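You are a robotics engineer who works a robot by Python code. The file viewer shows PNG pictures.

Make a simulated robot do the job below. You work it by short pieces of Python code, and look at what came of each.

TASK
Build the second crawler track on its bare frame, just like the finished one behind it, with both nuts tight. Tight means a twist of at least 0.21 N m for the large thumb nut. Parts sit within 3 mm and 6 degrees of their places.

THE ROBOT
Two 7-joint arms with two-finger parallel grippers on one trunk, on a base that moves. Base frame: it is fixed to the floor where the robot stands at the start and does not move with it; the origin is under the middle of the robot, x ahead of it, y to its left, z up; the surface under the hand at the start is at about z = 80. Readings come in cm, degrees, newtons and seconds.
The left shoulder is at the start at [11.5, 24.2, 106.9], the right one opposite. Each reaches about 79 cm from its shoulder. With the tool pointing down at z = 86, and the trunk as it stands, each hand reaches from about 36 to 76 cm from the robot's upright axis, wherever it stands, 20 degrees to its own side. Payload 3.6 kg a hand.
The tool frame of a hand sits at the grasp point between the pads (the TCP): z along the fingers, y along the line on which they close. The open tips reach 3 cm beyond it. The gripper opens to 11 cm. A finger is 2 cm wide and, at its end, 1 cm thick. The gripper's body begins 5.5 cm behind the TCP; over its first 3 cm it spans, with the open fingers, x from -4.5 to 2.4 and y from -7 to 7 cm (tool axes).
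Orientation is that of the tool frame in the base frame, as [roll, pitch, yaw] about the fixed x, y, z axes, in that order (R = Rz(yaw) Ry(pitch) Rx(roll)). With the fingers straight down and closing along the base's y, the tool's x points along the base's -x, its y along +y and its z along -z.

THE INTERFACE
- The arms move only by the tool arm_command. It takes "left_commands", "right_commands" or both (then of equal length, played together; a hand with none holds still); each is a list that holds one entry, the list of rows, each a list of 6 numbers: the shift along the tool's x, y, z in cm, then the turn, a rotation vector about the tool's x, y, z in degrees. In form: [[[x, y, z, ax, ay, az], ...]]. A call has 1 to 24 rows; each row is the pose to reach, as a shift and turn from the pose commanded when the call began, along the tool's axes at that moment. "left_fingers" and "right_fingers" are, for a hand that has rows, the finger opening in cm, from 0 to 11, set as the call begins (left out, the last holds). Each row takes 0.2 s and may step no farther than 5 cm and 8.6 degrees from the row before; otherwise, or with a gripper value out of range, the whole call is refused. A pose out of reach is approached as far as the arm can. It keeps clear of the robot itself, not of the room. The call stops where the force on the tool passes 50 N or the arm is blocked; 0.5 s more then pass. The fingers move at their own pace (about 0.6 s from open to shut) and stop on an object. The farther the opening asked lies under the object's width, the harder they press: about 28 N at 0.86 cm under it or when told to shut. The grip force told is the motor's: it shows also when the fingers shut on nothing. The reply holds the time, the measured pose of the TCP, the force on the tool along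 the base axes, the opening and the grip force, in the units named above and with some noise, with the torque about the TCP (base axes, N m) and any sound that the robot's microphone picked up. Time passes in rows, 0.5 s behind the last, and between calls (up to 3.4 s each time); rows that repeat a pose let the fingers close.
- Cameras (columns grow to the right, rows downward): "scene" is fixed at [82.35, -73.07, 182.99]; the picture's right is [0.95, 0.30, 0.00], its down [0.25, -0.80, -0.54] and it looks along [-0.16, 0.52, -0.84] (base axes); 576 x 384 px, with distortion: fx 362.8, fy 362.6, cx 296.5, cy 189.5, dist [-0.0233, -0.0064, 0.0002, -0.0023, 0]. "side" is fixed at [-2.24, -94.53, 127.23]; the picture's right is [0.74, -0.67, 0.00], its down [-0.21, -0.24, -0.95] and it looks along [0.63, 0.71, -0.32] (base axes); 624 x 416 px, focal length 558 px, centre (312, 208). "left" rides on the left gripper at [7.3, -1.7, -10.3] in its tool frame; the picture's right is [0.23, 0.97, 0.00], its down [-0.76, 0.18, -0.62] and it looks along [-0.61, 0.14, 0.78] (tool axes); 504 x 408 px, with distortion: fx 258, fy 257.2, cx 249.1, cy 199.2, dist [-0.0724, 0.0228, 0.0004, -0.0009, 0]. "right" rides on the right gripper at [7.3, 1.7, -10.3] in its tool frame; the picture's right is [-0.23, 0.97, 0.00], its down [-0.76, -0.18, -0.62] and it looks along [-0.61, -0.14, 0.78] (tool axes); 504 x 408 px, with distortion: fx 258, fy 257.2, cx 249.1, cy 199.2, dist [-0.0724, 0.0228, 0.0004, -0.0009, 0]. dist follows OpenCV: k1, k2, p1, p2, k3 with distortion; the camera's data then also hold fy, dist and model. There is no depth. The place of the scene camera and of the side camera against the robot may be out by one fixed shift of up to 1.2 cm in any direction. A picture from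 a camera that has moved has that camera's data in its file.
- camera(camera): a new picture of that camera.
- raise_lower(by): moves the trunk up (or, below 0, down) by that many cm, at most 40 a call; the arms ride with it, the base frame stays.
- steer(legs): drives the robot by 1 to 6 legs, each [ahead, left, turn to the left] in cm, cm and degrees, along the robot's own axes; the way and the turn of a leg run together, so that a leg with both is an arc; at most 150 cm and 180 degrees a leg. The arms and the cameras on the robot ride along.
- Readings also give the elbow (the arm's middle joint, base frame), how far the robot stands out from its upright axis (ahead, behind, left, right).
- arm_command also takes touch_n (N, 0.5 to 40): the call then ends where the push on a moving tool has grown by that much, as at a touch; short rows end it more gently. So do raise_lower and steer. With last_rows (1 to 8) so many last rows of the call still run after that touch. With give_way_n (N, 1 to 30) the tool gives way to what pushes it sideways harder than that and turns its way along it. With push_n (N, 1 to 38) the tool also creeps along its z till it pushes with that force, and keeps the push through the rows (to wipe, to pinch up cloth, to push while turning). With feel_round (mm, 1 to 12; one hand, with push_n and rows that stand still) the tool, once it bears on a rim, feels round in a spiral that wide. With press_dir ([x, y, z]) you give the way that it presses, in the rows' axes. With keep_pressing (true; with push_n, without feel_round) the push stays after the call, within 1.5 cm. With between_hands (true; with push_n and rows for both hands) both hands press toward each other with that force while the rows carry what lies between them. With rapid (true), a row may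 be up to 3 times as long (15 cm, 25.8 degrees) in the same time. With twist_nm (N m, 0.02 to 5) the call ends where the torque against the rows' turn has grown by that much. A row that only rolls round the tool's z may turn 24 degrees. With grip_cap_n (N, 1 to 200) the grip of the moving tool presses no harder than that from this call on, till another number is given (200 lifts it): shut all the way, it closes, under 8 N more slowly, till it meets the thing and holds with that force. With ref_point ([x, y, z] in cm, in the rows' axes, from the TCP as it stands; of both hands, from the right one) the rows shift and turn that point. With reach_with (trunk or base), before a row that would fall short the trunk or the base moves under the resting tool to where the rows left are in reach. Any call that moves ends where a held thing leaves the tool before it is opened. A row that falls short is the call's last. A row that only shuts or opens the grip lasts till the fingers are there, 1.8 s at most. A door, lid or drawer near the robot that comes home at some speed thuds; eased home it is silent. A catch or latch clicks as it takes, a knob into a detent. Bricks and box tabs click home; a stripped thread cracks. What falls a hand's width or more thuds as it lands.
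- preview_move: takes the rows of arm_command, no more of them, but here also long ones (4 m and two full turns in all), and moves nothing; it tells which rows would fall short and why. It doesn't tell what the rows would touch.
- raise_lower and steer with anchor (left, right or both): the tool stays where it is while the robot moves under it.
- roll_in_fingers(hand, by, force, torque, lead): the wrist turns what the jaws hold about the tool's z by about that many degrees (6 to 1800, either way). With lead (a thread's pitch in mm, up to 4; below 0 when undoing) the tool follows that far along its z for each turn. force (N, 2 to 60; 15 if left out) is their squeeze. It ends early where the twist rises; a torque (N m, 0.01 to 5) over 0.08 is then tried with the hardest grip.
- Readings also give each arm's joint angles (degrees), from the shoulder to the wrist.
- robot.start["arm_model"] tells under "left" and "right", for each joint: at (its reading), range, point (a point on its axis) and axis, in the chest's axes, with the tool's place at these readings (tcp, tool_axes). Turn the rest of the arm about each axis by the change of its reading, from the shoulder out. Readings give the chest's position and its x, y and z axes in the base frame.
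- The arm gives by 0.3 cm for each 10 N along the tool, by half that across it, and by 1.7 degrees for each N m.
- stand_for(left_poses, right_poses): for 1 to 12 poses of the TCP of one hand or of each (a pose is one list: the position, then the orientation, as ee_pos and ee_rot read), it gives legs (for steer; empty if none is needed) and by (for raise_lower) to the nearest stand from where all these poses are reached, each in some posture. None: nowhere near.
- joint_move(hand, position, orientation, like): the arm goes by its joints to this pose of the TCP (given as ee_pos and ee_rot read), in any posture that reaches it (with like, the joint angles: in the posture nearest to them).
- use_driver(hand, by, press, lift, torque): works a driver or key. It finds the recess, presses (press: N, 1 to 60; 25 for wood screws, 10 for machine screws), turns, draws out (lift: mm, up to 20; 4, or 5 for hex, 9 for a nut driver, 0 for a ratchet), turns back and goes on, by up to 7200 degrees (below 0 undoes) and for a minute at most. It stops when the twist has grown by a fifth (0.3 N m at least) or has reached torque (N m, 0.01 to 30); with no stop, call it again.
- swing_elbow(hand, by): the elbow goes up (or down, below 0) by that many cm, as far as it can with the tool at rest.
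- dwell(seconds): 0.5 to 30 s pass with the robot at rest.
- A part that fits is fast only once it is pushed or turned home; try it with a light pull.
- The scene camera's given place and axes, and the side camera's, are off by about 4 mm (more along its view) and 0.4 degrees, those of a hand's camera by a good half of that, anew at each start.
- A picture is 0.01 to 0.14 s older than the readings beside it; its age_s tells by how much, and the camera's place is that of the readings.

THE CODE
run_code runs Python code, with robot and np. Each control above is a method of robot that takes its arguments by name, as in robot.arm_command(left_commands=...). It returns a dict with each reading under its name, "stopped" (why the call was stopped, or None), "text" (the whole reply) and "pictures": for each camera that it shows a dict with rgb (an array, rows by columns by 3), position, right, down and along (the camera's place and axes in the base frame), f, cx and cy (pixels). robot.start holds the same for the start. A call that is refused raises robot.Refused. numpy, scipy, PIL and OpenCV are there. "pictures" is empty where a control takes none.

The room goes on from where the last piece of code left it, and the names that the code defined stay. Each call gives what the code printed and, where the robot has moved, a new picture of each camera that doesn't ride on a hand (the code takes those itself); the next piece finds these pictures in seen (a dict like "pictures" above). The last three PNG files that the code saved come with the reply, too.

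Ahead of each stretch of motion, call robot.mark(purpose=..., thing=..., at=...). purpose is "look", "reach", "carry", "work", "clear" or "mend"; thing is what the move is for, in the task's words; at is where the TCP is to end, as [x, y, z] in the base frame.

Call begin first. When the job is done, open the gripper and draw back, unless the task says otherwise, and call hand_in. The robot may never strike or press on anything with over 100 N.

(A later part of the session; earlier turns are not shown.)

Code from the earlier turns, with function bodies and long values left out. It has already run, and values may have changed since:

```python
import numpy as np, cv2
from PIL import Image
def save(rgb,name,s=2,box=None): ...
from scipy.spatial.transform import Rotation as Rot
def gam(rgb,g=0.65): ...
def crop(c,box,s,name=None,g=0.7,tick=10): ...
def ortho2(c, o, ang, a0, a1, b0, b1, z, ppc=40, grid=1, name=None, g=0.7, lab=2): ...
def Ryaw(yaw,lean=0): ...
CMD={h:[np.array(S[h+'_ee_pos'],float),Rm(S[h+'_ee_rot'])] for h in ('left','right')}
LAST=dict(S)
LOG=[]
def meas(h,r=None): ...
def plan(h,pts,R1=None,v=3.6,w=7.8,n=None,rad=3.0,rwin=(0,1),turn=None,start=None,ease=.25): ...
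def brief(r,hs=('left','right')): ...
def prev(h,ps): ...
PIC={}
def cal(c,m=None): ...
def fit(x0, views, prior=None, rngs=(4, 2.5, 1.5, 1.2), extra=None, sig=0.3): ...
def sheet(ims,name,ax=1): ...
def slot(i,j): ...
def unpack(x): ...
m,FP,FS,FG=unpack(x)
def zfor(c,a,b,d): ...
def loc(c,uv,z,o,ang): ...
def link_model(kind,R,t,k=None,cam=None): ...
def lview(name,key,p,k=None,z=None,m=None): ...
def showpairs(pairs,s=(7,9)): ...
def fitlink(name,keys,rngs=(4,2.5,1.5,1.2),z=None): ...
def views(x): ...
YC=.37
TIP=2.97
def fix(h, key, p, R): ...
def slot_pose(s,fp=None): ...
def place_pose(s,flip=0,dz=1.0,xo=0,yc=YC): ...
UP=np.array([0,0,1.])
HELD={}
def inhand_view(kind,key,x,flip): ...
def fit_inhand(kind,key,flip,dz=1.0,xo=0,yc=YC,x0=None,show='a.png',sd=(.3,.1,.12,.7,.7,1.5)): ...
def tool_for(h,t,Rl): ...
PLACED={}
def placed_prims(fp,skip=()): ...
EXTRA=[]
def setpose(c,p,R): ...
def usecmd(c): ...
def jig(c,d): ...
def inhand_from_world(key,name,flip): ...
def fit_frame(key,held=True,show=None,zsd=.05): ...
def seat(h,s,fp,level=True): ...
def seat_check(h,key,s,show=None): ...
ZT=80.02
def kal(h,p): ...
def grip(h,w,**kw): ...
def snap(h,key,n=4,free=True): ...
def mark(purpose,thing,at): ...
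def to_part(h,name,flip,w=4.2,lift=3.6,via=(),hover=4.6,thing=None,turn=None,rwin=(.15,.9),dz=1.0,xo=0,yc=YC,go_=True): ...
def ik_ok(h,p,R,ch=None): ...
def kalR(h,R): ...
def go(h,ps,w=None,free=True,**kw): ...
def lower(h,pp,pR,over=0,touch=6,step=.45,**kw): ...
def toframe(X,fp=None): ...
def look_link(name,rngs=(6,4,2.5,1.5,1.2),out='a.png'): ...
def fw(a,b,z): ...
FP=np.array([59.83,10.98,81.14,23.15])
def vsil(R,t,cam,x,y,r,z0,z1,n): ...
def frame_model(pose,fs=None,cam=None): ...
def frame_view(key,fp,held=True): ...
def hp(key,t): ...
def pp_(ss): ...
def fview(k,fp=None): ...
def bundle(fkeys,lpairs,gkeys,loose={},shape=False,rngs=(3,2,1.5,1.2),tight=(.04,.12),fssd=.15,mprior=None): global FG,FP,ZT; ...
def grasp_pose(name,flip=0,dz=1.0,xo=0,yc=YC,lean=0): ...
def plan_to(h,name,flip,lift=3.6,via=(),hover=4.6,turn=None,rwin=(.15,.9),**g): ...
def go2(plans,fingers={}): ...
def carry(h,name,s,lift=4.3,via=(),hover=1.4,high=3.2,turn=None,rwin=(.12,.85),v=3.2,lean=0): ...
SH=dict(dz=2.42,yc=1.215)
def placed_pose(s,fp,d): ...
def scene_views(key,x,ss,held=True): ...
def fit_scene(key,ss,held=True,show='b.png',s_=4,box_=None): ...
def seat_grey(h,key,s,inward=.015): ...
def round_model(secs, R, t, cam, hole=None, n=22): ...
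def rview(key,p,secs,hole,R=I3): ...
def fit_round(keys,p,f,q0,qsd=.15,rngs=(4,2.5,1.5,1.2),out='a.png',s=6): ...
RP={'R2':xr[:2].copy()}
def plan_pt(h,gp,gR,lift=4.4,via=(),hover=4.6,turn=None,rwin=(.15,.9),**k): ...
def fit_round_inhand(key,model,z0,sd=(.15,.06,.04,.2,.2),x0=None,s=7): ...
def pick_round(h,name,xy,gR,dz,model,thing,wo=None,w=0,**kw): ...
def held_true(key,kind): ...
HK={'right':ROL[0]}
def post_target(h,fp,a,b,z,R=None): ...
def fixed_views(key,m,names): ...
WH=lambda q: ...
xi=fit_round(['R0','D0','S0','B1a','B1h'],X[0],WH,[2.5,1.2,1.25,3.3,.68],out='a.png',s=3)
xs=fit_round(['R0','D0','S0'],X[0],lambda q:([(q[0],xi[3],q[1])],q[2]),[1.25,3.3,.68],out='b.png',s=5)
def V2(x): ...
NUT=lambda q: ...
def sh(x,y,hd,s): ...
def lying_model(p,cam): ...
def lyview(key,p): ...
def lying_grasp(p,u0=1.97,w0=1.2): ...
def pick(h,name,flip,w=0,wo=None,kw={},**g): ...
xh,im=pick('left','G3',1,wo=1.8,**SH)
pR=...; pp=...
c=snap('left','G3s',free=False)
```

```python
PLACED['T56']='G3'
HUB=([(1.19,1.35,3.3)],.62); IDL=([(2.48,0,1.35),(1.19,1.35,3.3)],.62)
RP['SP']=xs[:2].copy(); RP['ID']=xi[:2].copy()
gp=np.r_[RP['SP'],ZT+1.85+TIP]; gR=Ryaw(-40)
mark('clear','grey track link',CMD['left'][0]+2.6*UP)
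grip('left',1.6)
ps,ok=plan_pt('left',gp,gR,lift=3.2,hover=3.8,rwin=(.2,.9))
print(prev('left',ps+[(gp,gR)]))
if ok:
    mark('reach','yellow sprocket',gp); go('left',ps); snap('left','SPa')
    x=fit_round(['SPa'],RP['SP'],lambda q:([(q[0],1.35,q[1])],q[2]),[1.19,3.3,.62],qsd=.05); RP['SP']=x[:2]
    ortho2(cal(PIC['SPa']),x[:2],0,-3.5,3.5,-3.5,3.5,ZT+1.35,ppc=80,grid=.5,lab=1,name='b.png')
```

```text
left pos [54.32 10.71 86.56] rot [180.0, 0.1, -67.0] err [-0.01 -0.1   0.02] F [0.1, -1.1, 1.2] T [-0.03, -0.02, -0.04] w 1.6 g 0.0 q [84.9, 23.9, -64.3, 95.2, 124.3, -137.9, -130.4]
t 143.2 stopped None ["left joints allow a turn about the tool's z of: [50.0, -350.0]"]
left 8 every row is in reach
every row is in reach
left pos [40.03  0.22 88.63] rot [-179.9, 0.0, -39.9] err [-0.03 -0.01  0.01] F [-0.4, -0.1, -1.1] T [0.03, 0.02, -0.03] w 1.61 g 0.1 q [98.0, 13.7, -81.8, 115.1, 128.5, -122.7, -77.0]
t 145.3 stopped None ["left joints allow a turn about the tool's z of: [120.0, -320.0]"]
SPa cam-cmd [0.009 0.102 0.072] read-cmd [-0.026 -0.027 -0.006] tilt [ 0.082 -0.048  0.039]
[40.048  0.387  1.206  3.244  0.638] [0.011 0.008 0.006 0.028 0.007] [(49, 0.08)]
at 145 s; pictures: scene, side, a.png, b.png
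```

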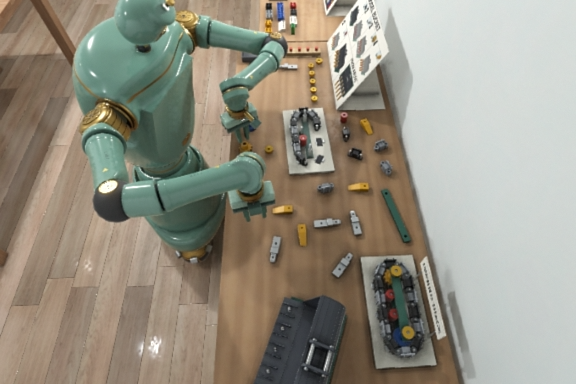

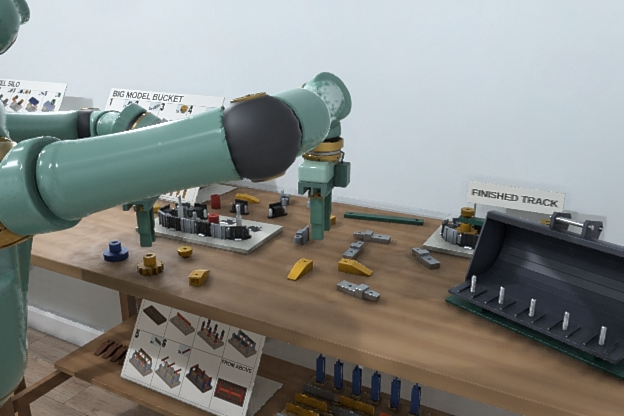

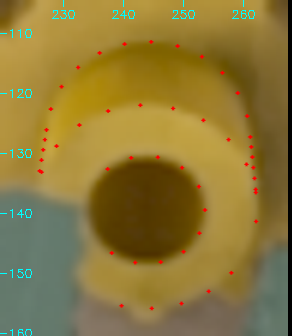

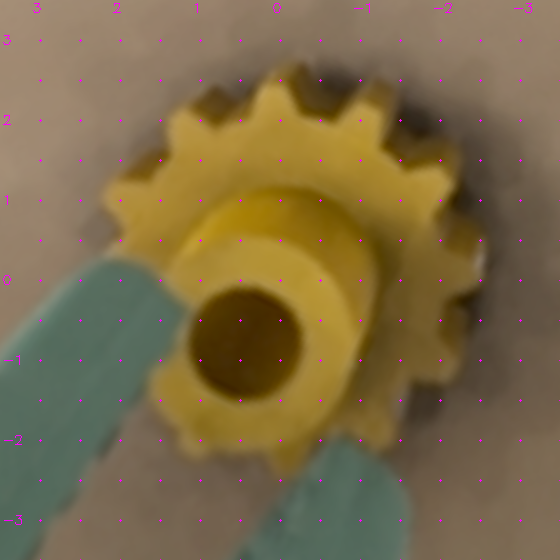

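```python
HUB=([(1.2,1.35,3.27)],.635)
im=pick_round('left','SP',RP['SP'],gR,1.85,HUB,'yellow sprocket',wo=3.8); Image.fromarray(im).save('a.png')
HK['left']=[(2.5,0,1.35),(1.2,1.35,3.3)]
if abs(LAST['left_gripper_width']-2.33)<.12:
    pR=Ryaw(-18.65); pp=post_target('left',FP,0,FS['pb'],FS['gh']+.06,pR)
    ps=plan('left',[CMD['left'][0]+7.5*UP,pp+8.0*UP,pp+6.55*UP],pR,rad=3,v=3.4,rwin=(.15,.9)); t=prev('left',ps); print(t)
    if t.startswith('every'):
        mark('carry','yellow sprocket',pp); go('left',ps); snap('left','SPh')
        ss=['S1','T01','S6','T56','S5']; x=fit_scene('SPh',ss,box_=(100,0,504,250),s_=3); fp=x[:4]
        pp=post_target('left',fp,0,FS['pb'],FS['gh']+.06); print(pp-CMD['left'][0])
        fp2=fit_frame('SPh'); print(post_target('left',fp2,0,FS['pb'],FS['gh']+.06)-CMD['left'][0])
```

```text
left pos [39.93  0.33 84.84] rot [180.0, 0.1, -39.9] err [-0.11 -0.06  0.02] F [0.2, -0.3, -0.4] T [0.01, -0.02, -0.03] w 2.3 g 27.7 q [91.7, 14.0, -82.7, 115.0, 122.0, -122.9, -78.1]
t 147.3 stopped None ["left joints allow a turn about the tool's z of: [120.0, -320.0]"]
SPg cam-cmd [-0.051 -0.072 -0.073] read-cmd [-0.095 -0.041  0.037] tilt [0.027 0.042 0.03 ]
in hand [ 0.004 -0.006  4.821 -0.016 -0.044] [0.022 0.013 0.033 0.189 0.187] [(35, 0.14)]
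every row is in reach
left pos [56.71 18.4  92.94] rot [179.7, 0.0, -18.7] err [ 0.01  0.09 -0.06] F [0.0, -1.8, -1.3] T [0.01, 0.03, 0.0] w 2.3 g 28.9 q [100.1, 35.3, -73.2, 92.2, 133.7, -130.6, -95.4]
t 150.2 stopped None ["left joints allow a turn about the tool's z of: [100.0, -310.0]"]
SPh cam-cmd [ 0.074  0.065 -0.133] read-cmd [-0.004  0.061 -0.024] tilt [-0.24   0.245  0.028]
frame d [ 0.059  0.035  0.034 -0.057] [0.004 0.006 0.012 0.028] [(88, 0.16), (100, 0.28), (88, 0.21), (46, 0.25), (103, 0.23), (75, 0.23)]
  S1 [ 0.025 -0.01   0.211] [0.008 0.006 0.149]
  T01 [-0.066 -0.03  -0.196] [0.009 0.007 0.176]
  S6 [-0.01   0.025 -0.943] [0.011 0.013 0.421]
  T56 [ 0.033  0.119 -0.8  ] [0.009 0.007 0.185]
  S5 [-0.009  0.07   0.727] [0.01  0.008 0.222]
[ 0.053  0.018 -6.483]
frame [59.917 11.012 81.121 23.186] d [ 0.058  0.037  0.019 -0.065] [0.004 0.006 0.013 0.029] [(88, 0.13)]
[ 0.053  0.02  -6.498]
at 150 s; pictures: scene, side, a.png, b.png
```

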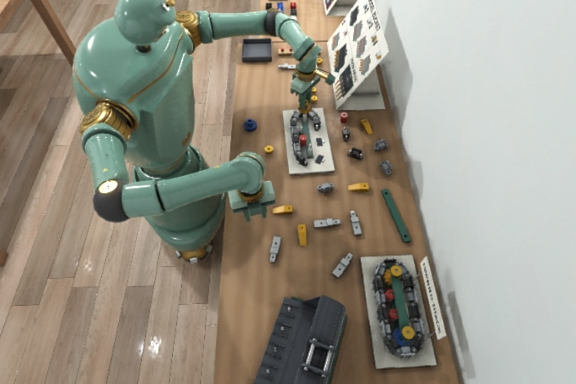

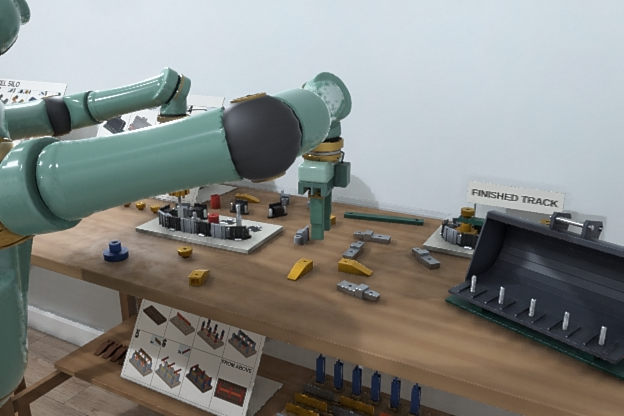

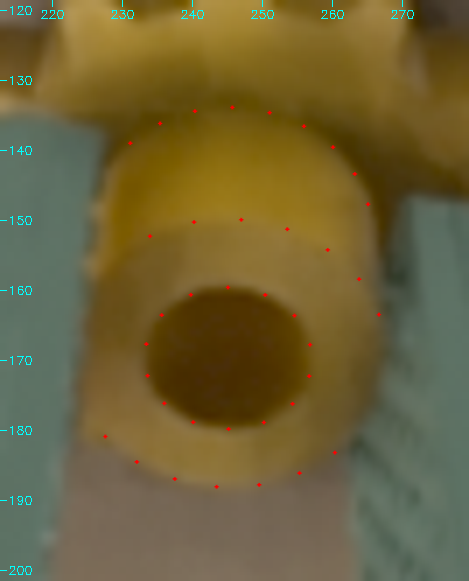

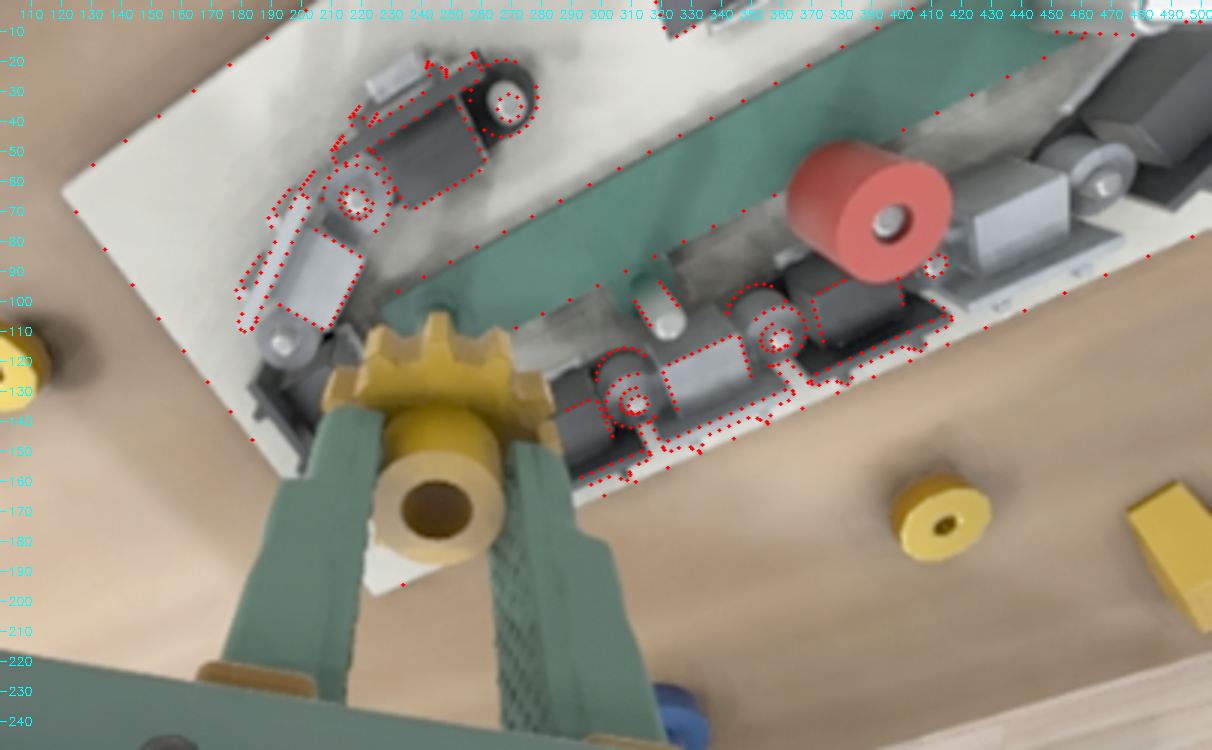

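```python
r=lower('left',pp,CMD['left'][1],over=0,touch=7,step=.48)
c=snap('left','SPs',free=False); crop(c,(160,60,340,240),5,'a.png',g=.7)
x,sd,info=fit(FP,lambda x:[frame_view('SPs',x,True)],(FP,[.5,.5,.5,1]),(4,2.5,1.5,1.2))
print(toframe(CMD['left'][0]+CMD['left'][1]@HELD['left'][0],x),info)
```

```text
left pos [56.76 18.45 86.56] rot [179.7, -0.1, -18.6] err [-0.01  0.09  0.08] F [-0.1, 0.2, 0.1] T [0.04, 0.03, 0.01] w 2.3 g 28.0 q [90.5, 35.1, -71.1, 92.8, 122.3, -125.1, -100.1]
t 153.4 stopped None ["left joints allow a turn about the tool's z of: [90.0, -310.0]"]
height over seat 0.07966555754376259
SPs cam-cmd [-0.056 -0.    -0.002] read-cmd [-0.007  0.093  0.08 ] tilt [-0.204  0.223  0.054]
[0.008 7.94  0.525] [(70, 0.18)]
at 153 s; pictures: scene, side, a.png
```

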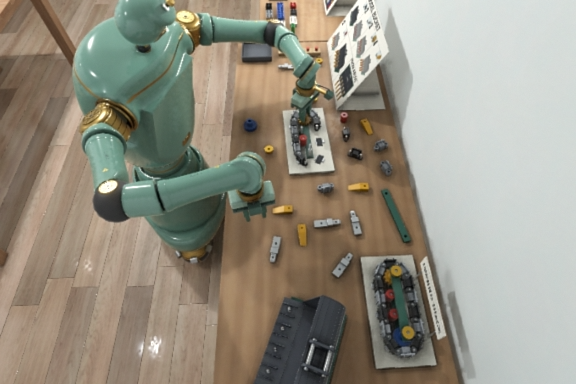

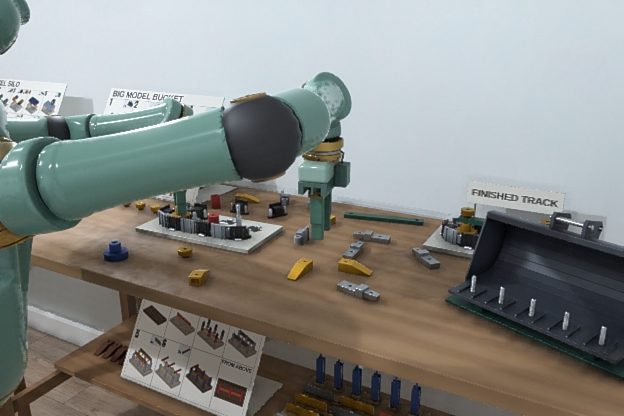

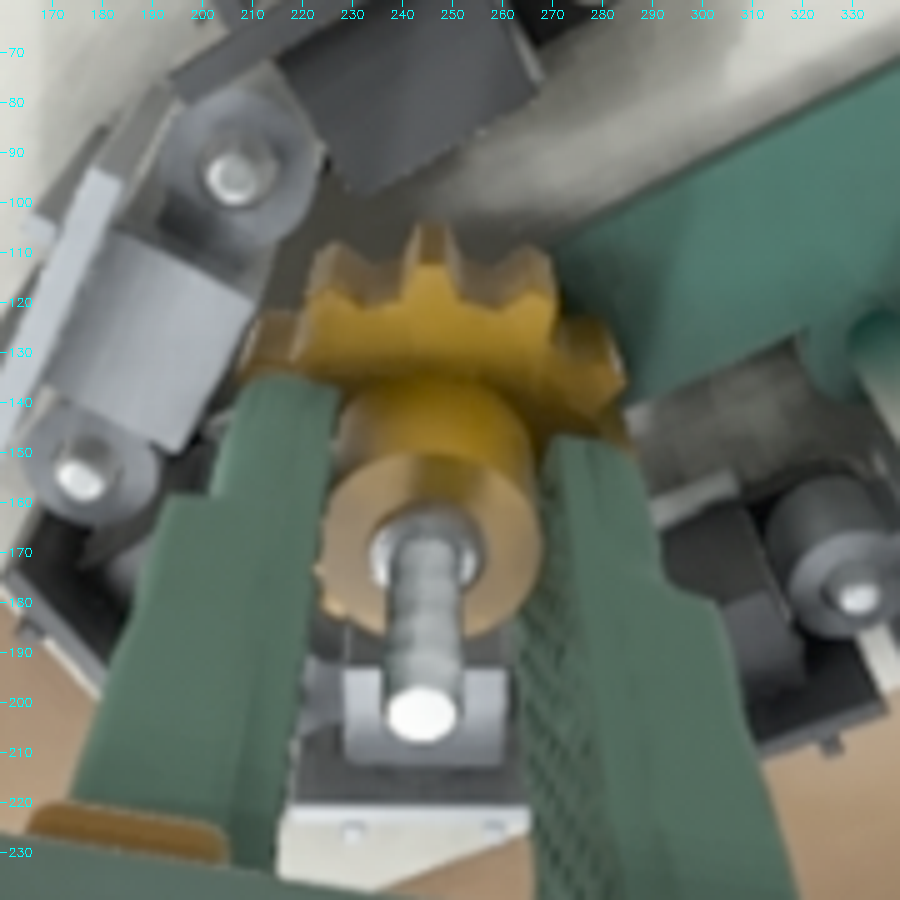

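```python
EXTRA+= [(0,FS['pb'],2.6,0,1.95),(0,FS['pb'],1.3,0,3.9)]; HK['left']=None
gp=np.r_[RP['ID'],ZT+1.85+TIP]; gR=Ryaw(-10)
mark('clear','yellow sprocket',CMD['left'][0]+5*UP)
grip('left',3.3)
ps,ok=plan_pt('left',gp,gR,lift=7,hover=3.8,rwin=(.3,.9),rad=2.2)
print(prev('left',ps+[(gp,gR)]))
if ok:
    mark('reach','blue idler',gp); go('left',ps); snap('left','IDa')
    x=fit_round(['IDa'],RP['ID'],WH,[2.48,1.35,1.2,3.27,.635],qsd=.05); RP['ID']=x[:2]; IDL=WH(x[2:])
```

```text
left pos [56.76 18.5  86.54] rot [179.8, 0.0, -18.6] err [-0.01  0.14  0.06] F [-0.7, -0.4, -0.4] T [0.0, 0.01, -0.01] w 3.31 g 0.0 q [90.5, 35.2, -71.1, 92.8, 122.3, -125.1, -100.2]
t 154.2 stopped None ["left joints allow a turn about the tool's z of: [90.0, -310.0]"]
left 11 every row is in reach
every row is in reach
left pos [37.73 10.86 88.64] rot [179.8, -0.1, -10.0] err [ 0.   -0.06  0.02] F [0.1, 0.3, 0.4] T [0.02, 0.02, 0.02] w 3.31 g 0.0 q [100.8, 35.2, -83.8, 133.2, 128.7, -116.8, -53.1]
t 156.8 stopped None ["left joints allow a turn about the tool's z of: [150.0, -280.0]"]
IDa cam-cmd [-0.056 -0.016 -0.001] read-cmd [ 0.013 -0.043  0.016] tilt [-0.03   0.033  0.005]
[37.692 11.015  2.45   1.332  1.2    3.25   0.632] [0.012 0.004 0.007 0.031 0.006 0.027 0.006] [(94, 0.12)]
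at 157 s; pictures: scene, side, a.png
```

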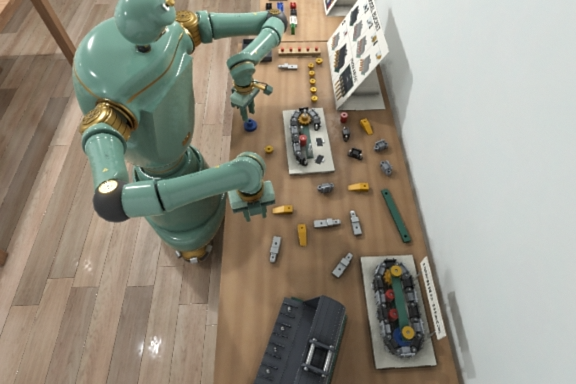

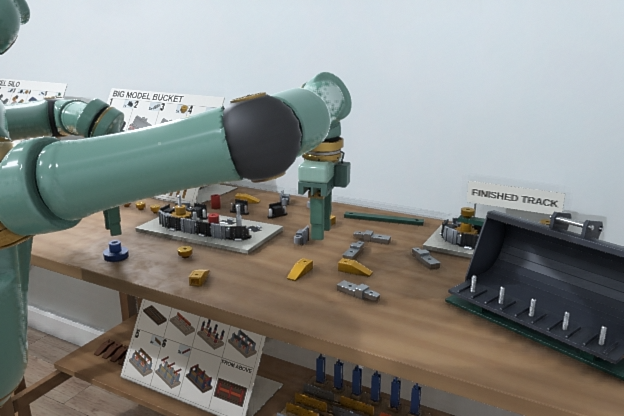

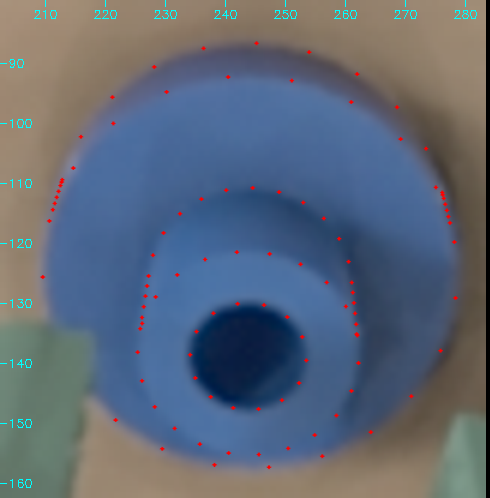

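```python
im=pick_round('left','ID',RP['ID'],gR,1.85,IDL,'blue idler',wo=3.8); Image.fromarray(im).save('a.png')
HK['left']=[(2.45,0,1.35),(1.2,1.35,3.3)]
if abs(LAST['left_gripper_width']-2.33)<.12:
    pR=Ryaw(10); pp=post_target('left',FP,0,-FS['pb'],FS['gh']+.06,pR)
    ps=plan('left',[CMD['left'][0]+7.5*UP,pp+8.0*UP,pp+6.55*UP],pR,rad=3,v=3.4,rwin=(.15,.9)); t=prev('left',ps+[(pp,pR)]); print(t)
    if t.startswith('every'):
        mark('carry','blue idler',pp); go('left',ps); snap('left','IDh')
        fp=fit_frame('IDh',show='b.png'); pp=post_target('left',fp,0,-FS['pb'],FS['gh']+.06); print(pp-CMD['left'][0])
```

```text
left pos [37.7  10.94 84.71] rot [179.8, 0.0, -10.0] err [ 0.   -0.07 -0.1 ] F [0.4, 1.6, 0.0] T [-0.01, 0.04, -0.02] w 2.25 g 28.4 q [94.4, 35.4, -85.8, 132.9, 120.4, -115.8, -54.6]
t 158.9 stopped None ["left joints allow a turn about the tool's z of: [140.0, -270.0]"]
IDg cam-cmd [-0.069 -0.086 -0.011] read-cmd [ 0.014 -0.052 -0.095] tilt [-0.108  0.114  0.072]
in hand [ 0.023 -0.     4.813  0.058  0.   ] [0.009 0.006 0.02  0.153 0.151] [(69, 0.14)]
every row is in reach
left pos [43.76  9.2  92.88] rot [-179.7, 0.4, -3.4] err [0. 0. 0.] F [-0.8, -0.4, 0.2] T [0.0, -0.02, 0.02] w 0.0 g 21.2 q [108.1, 30.6, -83.0, 117.8, 136.6, -119.1, -55.4]
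t 160.8 stopped stopped in row 8 (left hand): the held thing left the tool; the commanded pose is now the measured one ["left joints allow a turn about the tool's z of: [150.0, -290.0]", 'stopped in row 8 (left hand): the held thing left the tool; the commanded pose is now the measured one']
IDh cam-cmd [0.054 0.009 0.043] read-cmd [-0.054 -0.009 -0.043] tilt [-0.172 -0.082 -0.117]
frame [59.866 10.978 81.102 23.224] d [ 0.006  0.003  0.    -0.027] [0.022 0.04  0.05  0.15 ] [(10, 0.07)]
[19.212 -5.602 -6.485]
at 161 s; pictures: scene, side, a.png, b.png
```

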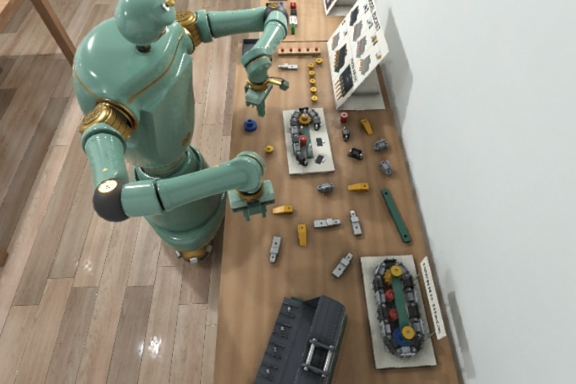

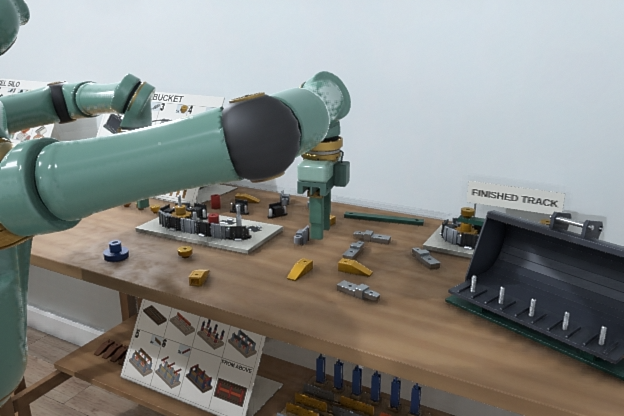

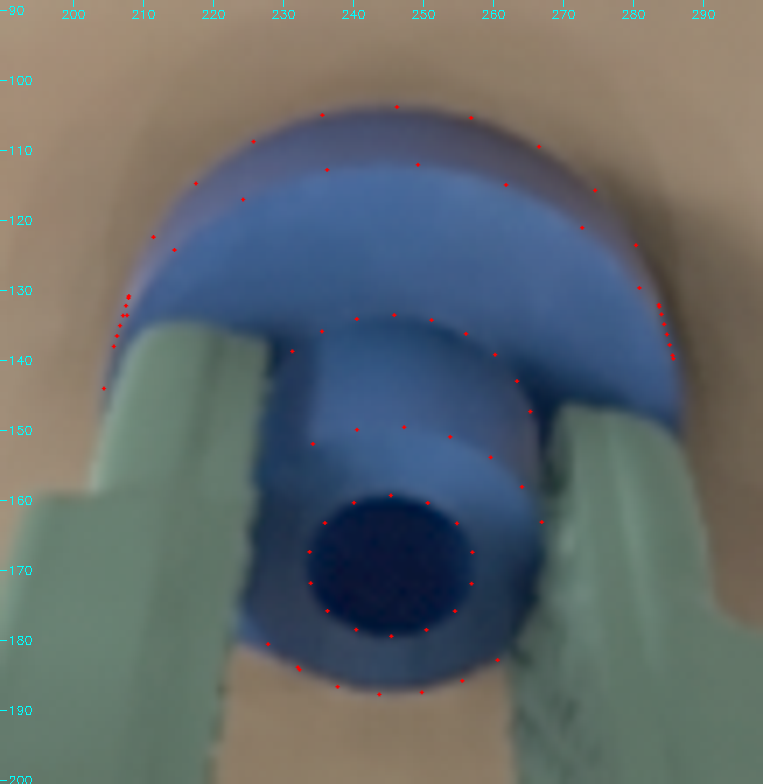

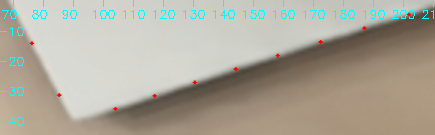

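```python
HK['left']=None
snap('scene','S3',8); snap('side','D3',8)
old=RP['ID'].copy(); x=fit_round(['IDh','S3','D3'],RP['ID'],lambda q:IDL,[],rngs=(6,4,2.5,1.5,1.2)); print(x-old)
save(gam(PIC['IDh']['rgb'][:280]),'b.png',2)
print(LOG[-1]['text'])
```

```text
[37.777 10.959] [0.007 0.007] [(51, 0.09), (95, 0.17), (100, 0.26)]
[ 0.085 -0.056]
time: 160.8
left_ee_pos: [43.76, 9.2, 92.88]
left_ee_rot: [-179.7, 0.4, -3.4]
left_force: [-0.8, -0.4, 0.2]
left_torque: [0.0, -0.02, 0.02]
left_gripper_width: 0.0
left_grip_force: 21.2
left_joint angles: [108.1, 30.6, -83.0, 117.8, 136.6, -119.1, -55.4]
left_elbow: [39.76, 37.62, 108.7]
right_ee_pos: [56.89, -30.01, 95.19]
right_ee_rot: [179.8, 0.0, 122.8]
right_force: [0.2, -0.3, 0.6]
right_torque: [-0.01, 0.0, 0.02]
right_gripper_width: 3.38
right_grip_force: 0.1
right_joint angles: [127.1, 49.6, -107.9, 91.3, -110.3, 107.1, -117.4]
right_elbow: [32.23, -46.1, 114.24]
left joints allow a turn about the tool's z of: [150.0, -290.0]
trunk travel left (down, up): [-18.7, 57.6]
robot x, y, heading: [0.31, -0.1, -0.0]
stands out: [62.8, 27.2, 43.7, 53.4]
chest position: [9.66, 0.01, 107.45]
chest axes: [[0.9636, 0.0, -0.2673], [0.0, 1.0, 0.0], [0.2673, 0.0, 0.9636]]
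stopped in row 8 (left hand): the held thing left the tool; the commanded pose is now the measured one
at 161 s; pictures: a.png, b.png
```

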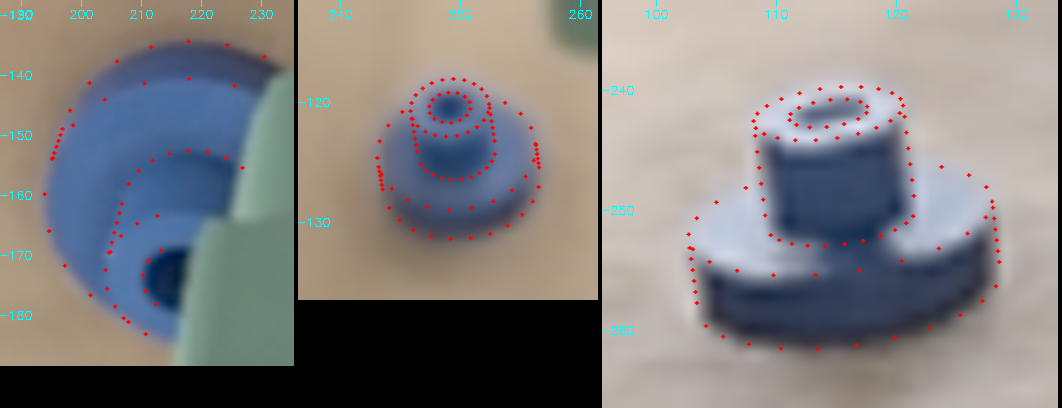

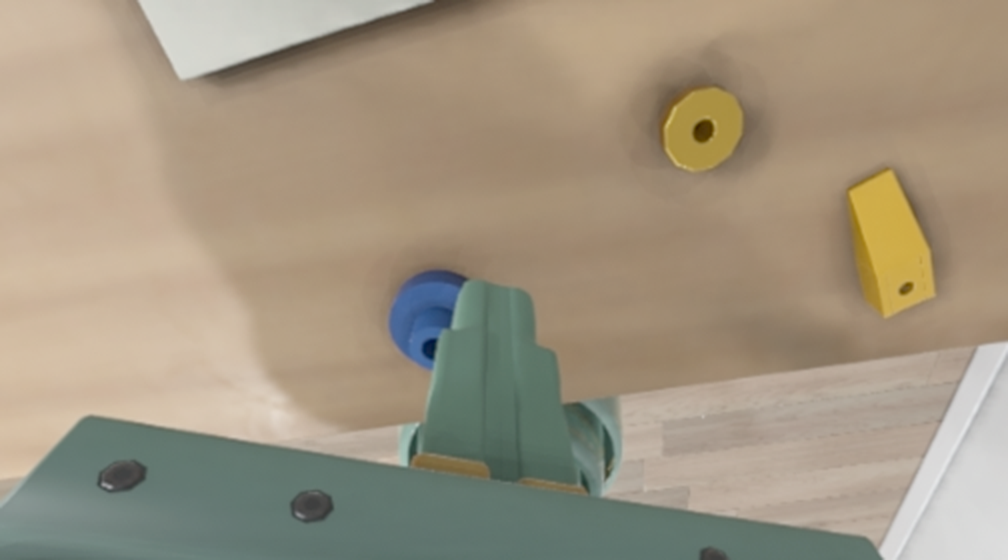

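```python
RP['ID']=x[:2].copy(); gR=Ryaw(5); gp=np.r_[RP['ID'],ZT+1.5+TIP]
ps,ok=plan_pt('left',gp,gR,lift=0,hover=3.8,rwin=(0,.9))
if ok:
    mark('mend','blue idler',gp); go('left',ps,3.8); snap('left','IDa')
    x=fit_round(['IDa'],RP['ID'],lambda q:IDL,[],out=None); RP['ID']=x[:2]
    gp=np.r_[RP['ID'],ZT+1.5+TIP]
    go('left',plan('left',[gp+2.3*UP,gp],gR,n=6,rwin=(0,.55),rad=1.2),quiet=True); grip('left',0); snap('left','IDg')
    im=fit_round_inhand('IDg',IDL,CMD['left'][0][2]-ZT); Image.fromarray(im).save('a.png')
```

```text
left 3 every row is in reach
left pos [37.81 11.05 88.19] rot [179.9, -0.5, 4.7] err [ 0.03  0.09 -0.08] F [0.8, -0.3, -0.7] T [-0.01, 0.03, 0.0] w 3.81 g 0.0 q [103.8, 35.6, -87.5, 133.3, 126.4, -112.4, -40.8]
t 161.9 stopped None ["left joints allow a turn about the tool's z of: [160.0, -260.0]"]
IDa cam-cmd [ 0.071 -0.003  0.005] read-cmd [-0.004  0.06  -0.054] tilt [-0.128 -0.121  0.028]
[37.693 10.948] [0.005 0.004] [(96, 0.15)]
left pos [37.71 11.01 84.48] rot [179.9, 0.2, 4.8] err [0.02 0.05 0.01] F [0.0, 0.2, 1.7] T [0.12, -0.03, -0.01] w 2.31 g 28.5 q [97.7, 35.4, -89.6, 132.7, 118.9, -111.1, -42.1]
t 164.1 stopped None ["left joints allow a turn about the tool's z of: [160.0, -230.0]"]
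IDg cam-cmd [-0.014  0.009 -0.13 ] read-cmd [0.029 0.043 0.044] tilt [-0.063  0.257 -0.102]
in hand [ 0.066  0.008  4.431 -0.104  0.089] [0.01  0.006 0.021 0.15  0.163] [(64, 0.17)]
at 164 s; pictures: scene, side, a.png
```

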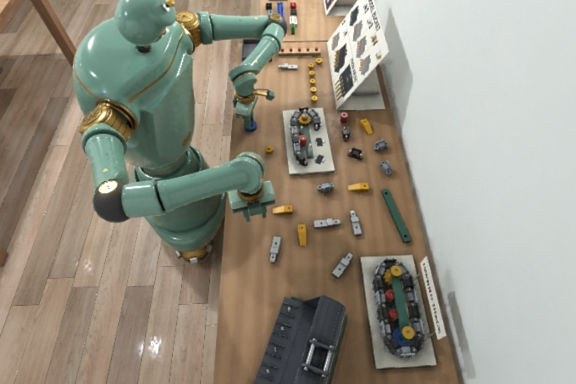

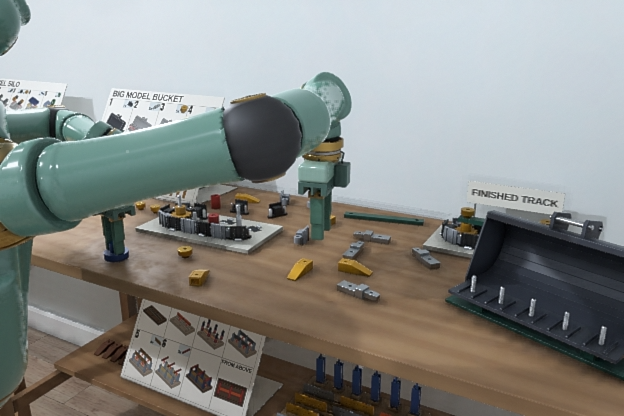

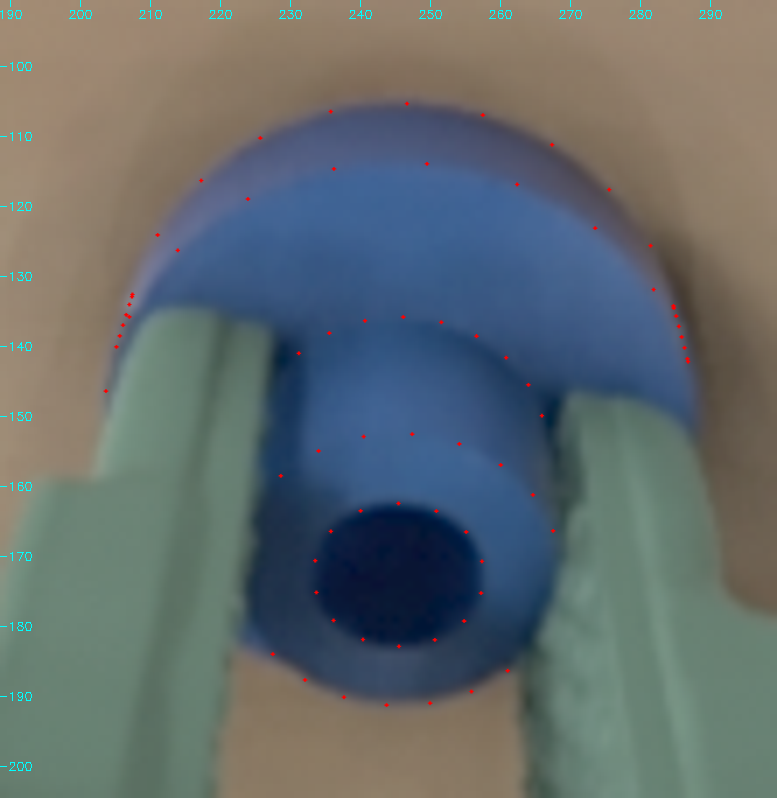

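```python
HK['left']=[(2.45,0,1.35),(1.2,1.35,3.3)]
pR=Ryaw(23); pp=post_target('left',FP,0,-FS['pb'],FS['gh']+.06,pR)
mark('carry','blue idler',pp)
go('left',plan('left',[CMD['left'][0]+2.5*UP],n=4)); snap('left','IDl')
x0=HELD['left'][2].copy(); im=fit_round_inhand('IDl',IDL,0,x0=x0,sd=(.15,.06,.15,1,1)); Image.fromarray(im).save('a.png')
```

```text
left pos [37.54 10.88 86.87] rot [179.8, 0.2, 4.8] err [-0.14 -0.09 -0.07] F [0.2, -0.3, -0.1] T [0.01, -0.04, -0.03] w 2.31 g 27.7 q [101.1, 35.5, -87.6, 133.2, 124.4, -112.5, -40.8]
t 165.3 stopped None ["left joints allow a turn about the tool's z of: [160.0, -260.0]"]
IDl cam-cmd [-0.095  0.045  0.008] read-cmd [-0.094 -0.079 -0.054] tilt [-0.215  0.207 -0.081]
in hand [ 0.061  0.025  4.476 -0.368  0.454] [0.012 0.009 0.028 0.255 0.303] [(67, 0.21)]
at 165 s; pictures: scene, side, a.png
```

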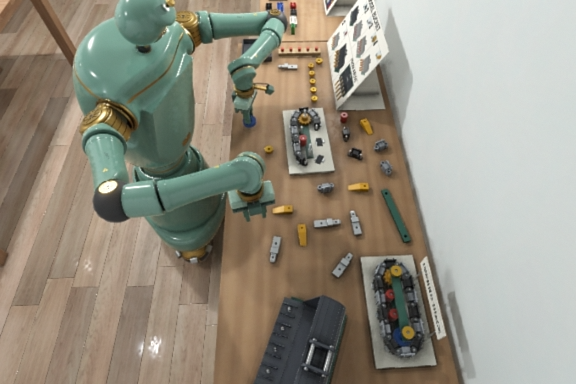

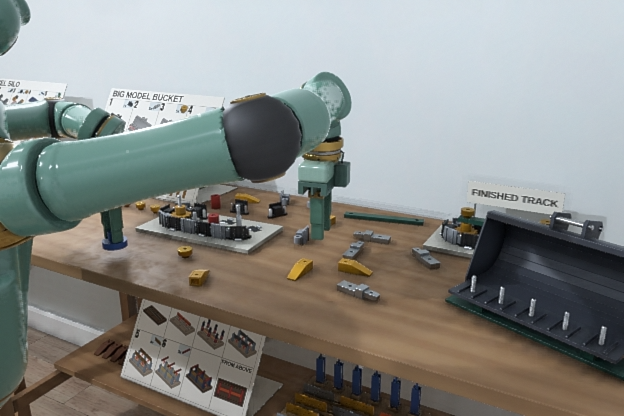

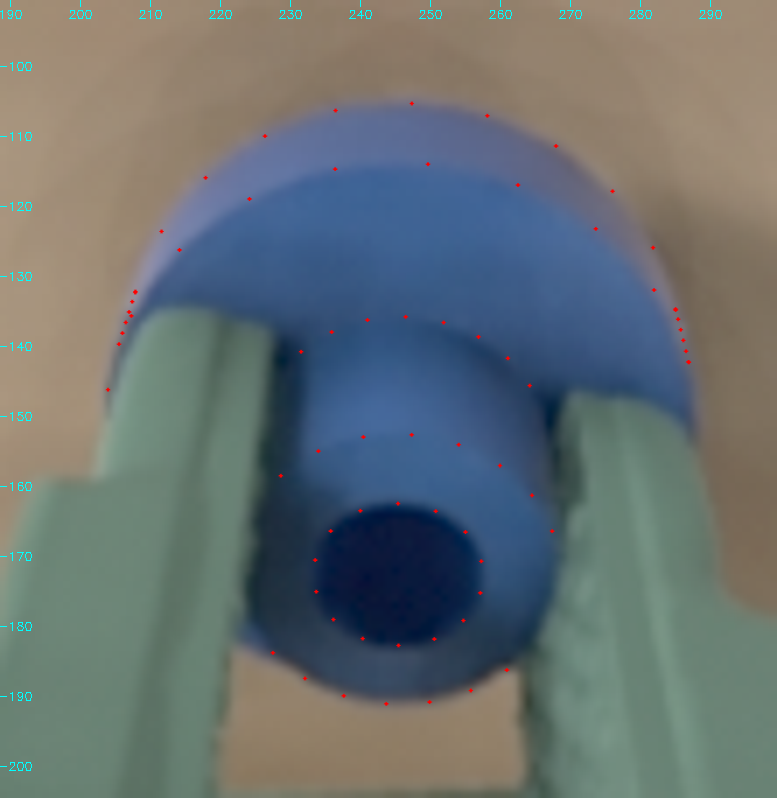

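```python
ps=plan('left',[CMD['left'][0]+np.array([2,-.5,4.5]),pp+8.0*UP,pp+6.55*UP],pR,rad=3,v=3.0,rwin=(.1,.9)); t=prev('left',ps+[(pp,pR)]); print(t)
if t.startswith('every'):
    r=go('left',ps); snap('left','IDh')
    if not r['stopped']:
        im=fit_round_inhand('IDh',IDL,0,x0=x0,sd=(.1,.05,.04,.2,.2)); Image.fromarray(im).save('a.png')
        fp=fit_frame('IDh',show='b.png'); pp=post_target('left',fp,0,-FS['pb'],FS['gh']+.06); print(pp-CMD['left'][0])
```

```text
every row is in reach
left pos [62.83  3.55 92.58] rot [-179.9, 0.1, 23.0] err [-0.12 -0.06 -0.03] F [0.4, 0.4, -0.9] T [-0.03, -0.03, -0.01] w 2.31 g 28.1 q [107.4, 5.5, -83.2, 57.3, 128.5, -119.6, -64.6]
t 168.5 stopped None ["left joints allow a turn about the tool's z of: [130.0, -260.0]"]
IDh cam-cmd [-0.029 -0.084  0.   ] read-cmd [-0.095 -0.038 -0.022] tilt [-0.178  0.055 -0.039]
in hand [ 0.08  -0.006  4.412 -0.087  0.12 ] [0.011 0.007 0.021 0.136 0.154] [(70, 0.2)]
frame [59.905 11.035 81.158 23.309] d [0.046 0.06  0.056 0.058] [0.004 0.004 0.015 0.032] [(106, 0.12)]
[ 0.074  0.07  -6.509]
at 169 s; pictures: scene, side, a.png, b.png
```

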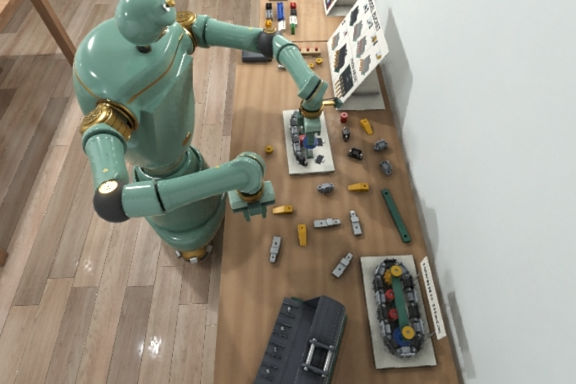

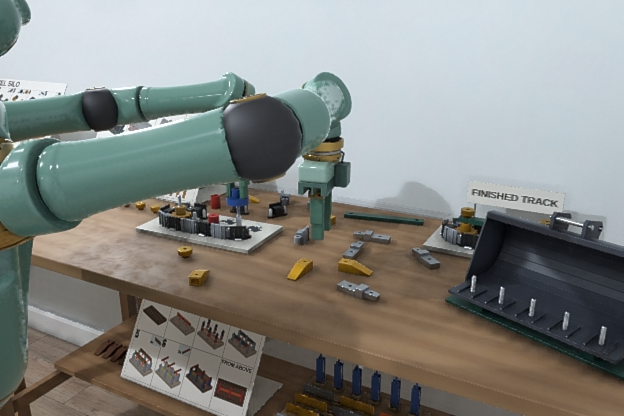

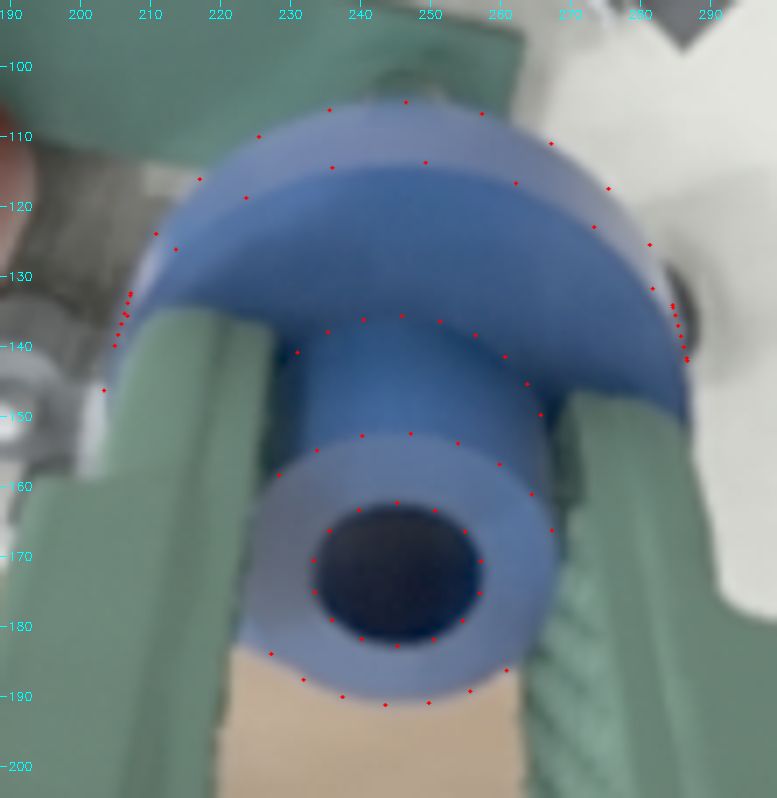

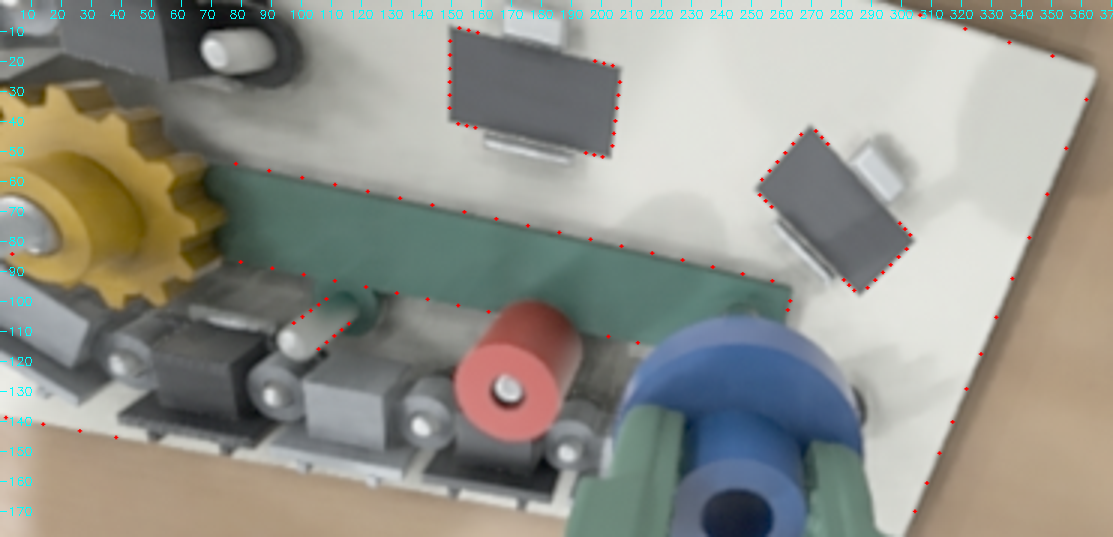

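```python
r=lower('left',pp,CMD['left'][1],over=0,touch=7,step=.48)
c=snap('left','IDs',free=False); crop(c,(160,60,340,240),5,'a.png',g=.7)
x,sd,info=fit(FP,lambda x:[frame_view('IDs',x,True)],(FP,[.5,.5,.5,1]),(4,2.5,1.5,1.2))
print(toframe(CMD['left'][0]+CMD['left'][1]@HELD['left'][0],x),info)
```

```text
left pos [63.    3.54 86.04] rot [-179.8, 0.1, 23.0] err [ 0.   -0.12 -0.05] F [-0.3, 0.4, 1.3] T [0.06, 0.05, 0.01] w 2.31 g 28.2 q [100.3, 5.7, -83.3, 57.6, 119.5, -113.1, -68.4]
t 171.9 stopped None ["left joints allow a turn about the tool's z of: [110.0, -270.0]"]
height over seat -0.05307781835877279
IDs cam-cmd [-0.144  0.027  0.035] read-cmd [ 0.001 -0.117 -0.053] tilt [-0.103  0.072 -0.011]
[ 0.018 -7.977  0.554] [(111, 0.1)]
at 172 s; pictures: scene, side, a.png
```

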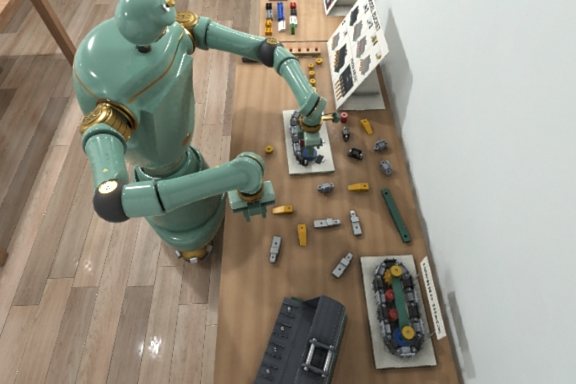

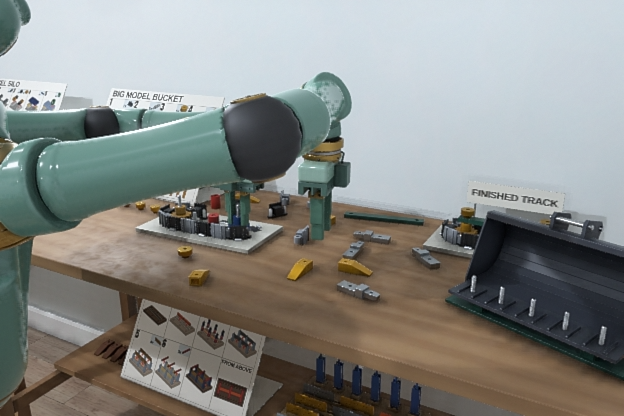

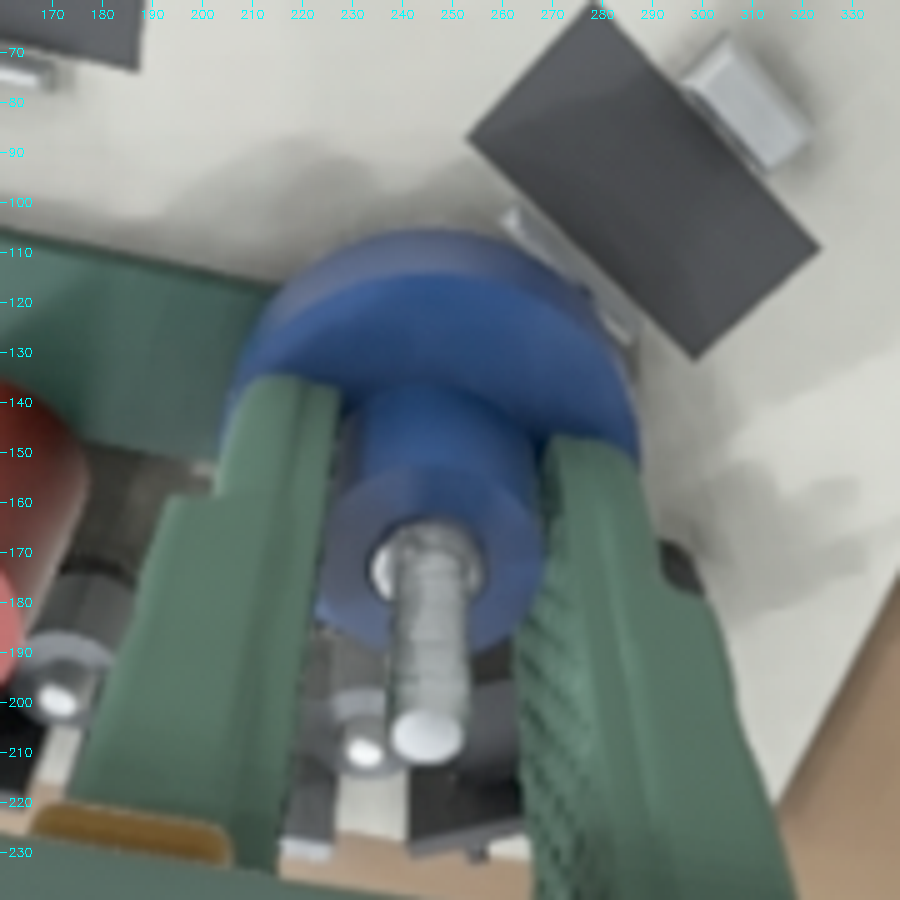

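```python
EXTRA+= [(0,-FS['pb'],2.55,0,1.95),(0,-FS['pb'],1.3,0,3.9)]; HK['left']=None
crop(PIC['D0'],(10,280,150,400),8,'a.png',g=.7)
crop(PIC['S0'],(320,30,420,230),6,'b.png',g=.8)
crop(PIC['D0'],(170,80,480,230),5,'c.png',g=1.3)
```

```text
at 172 s; pictures: a.png, b.png, c.png
```

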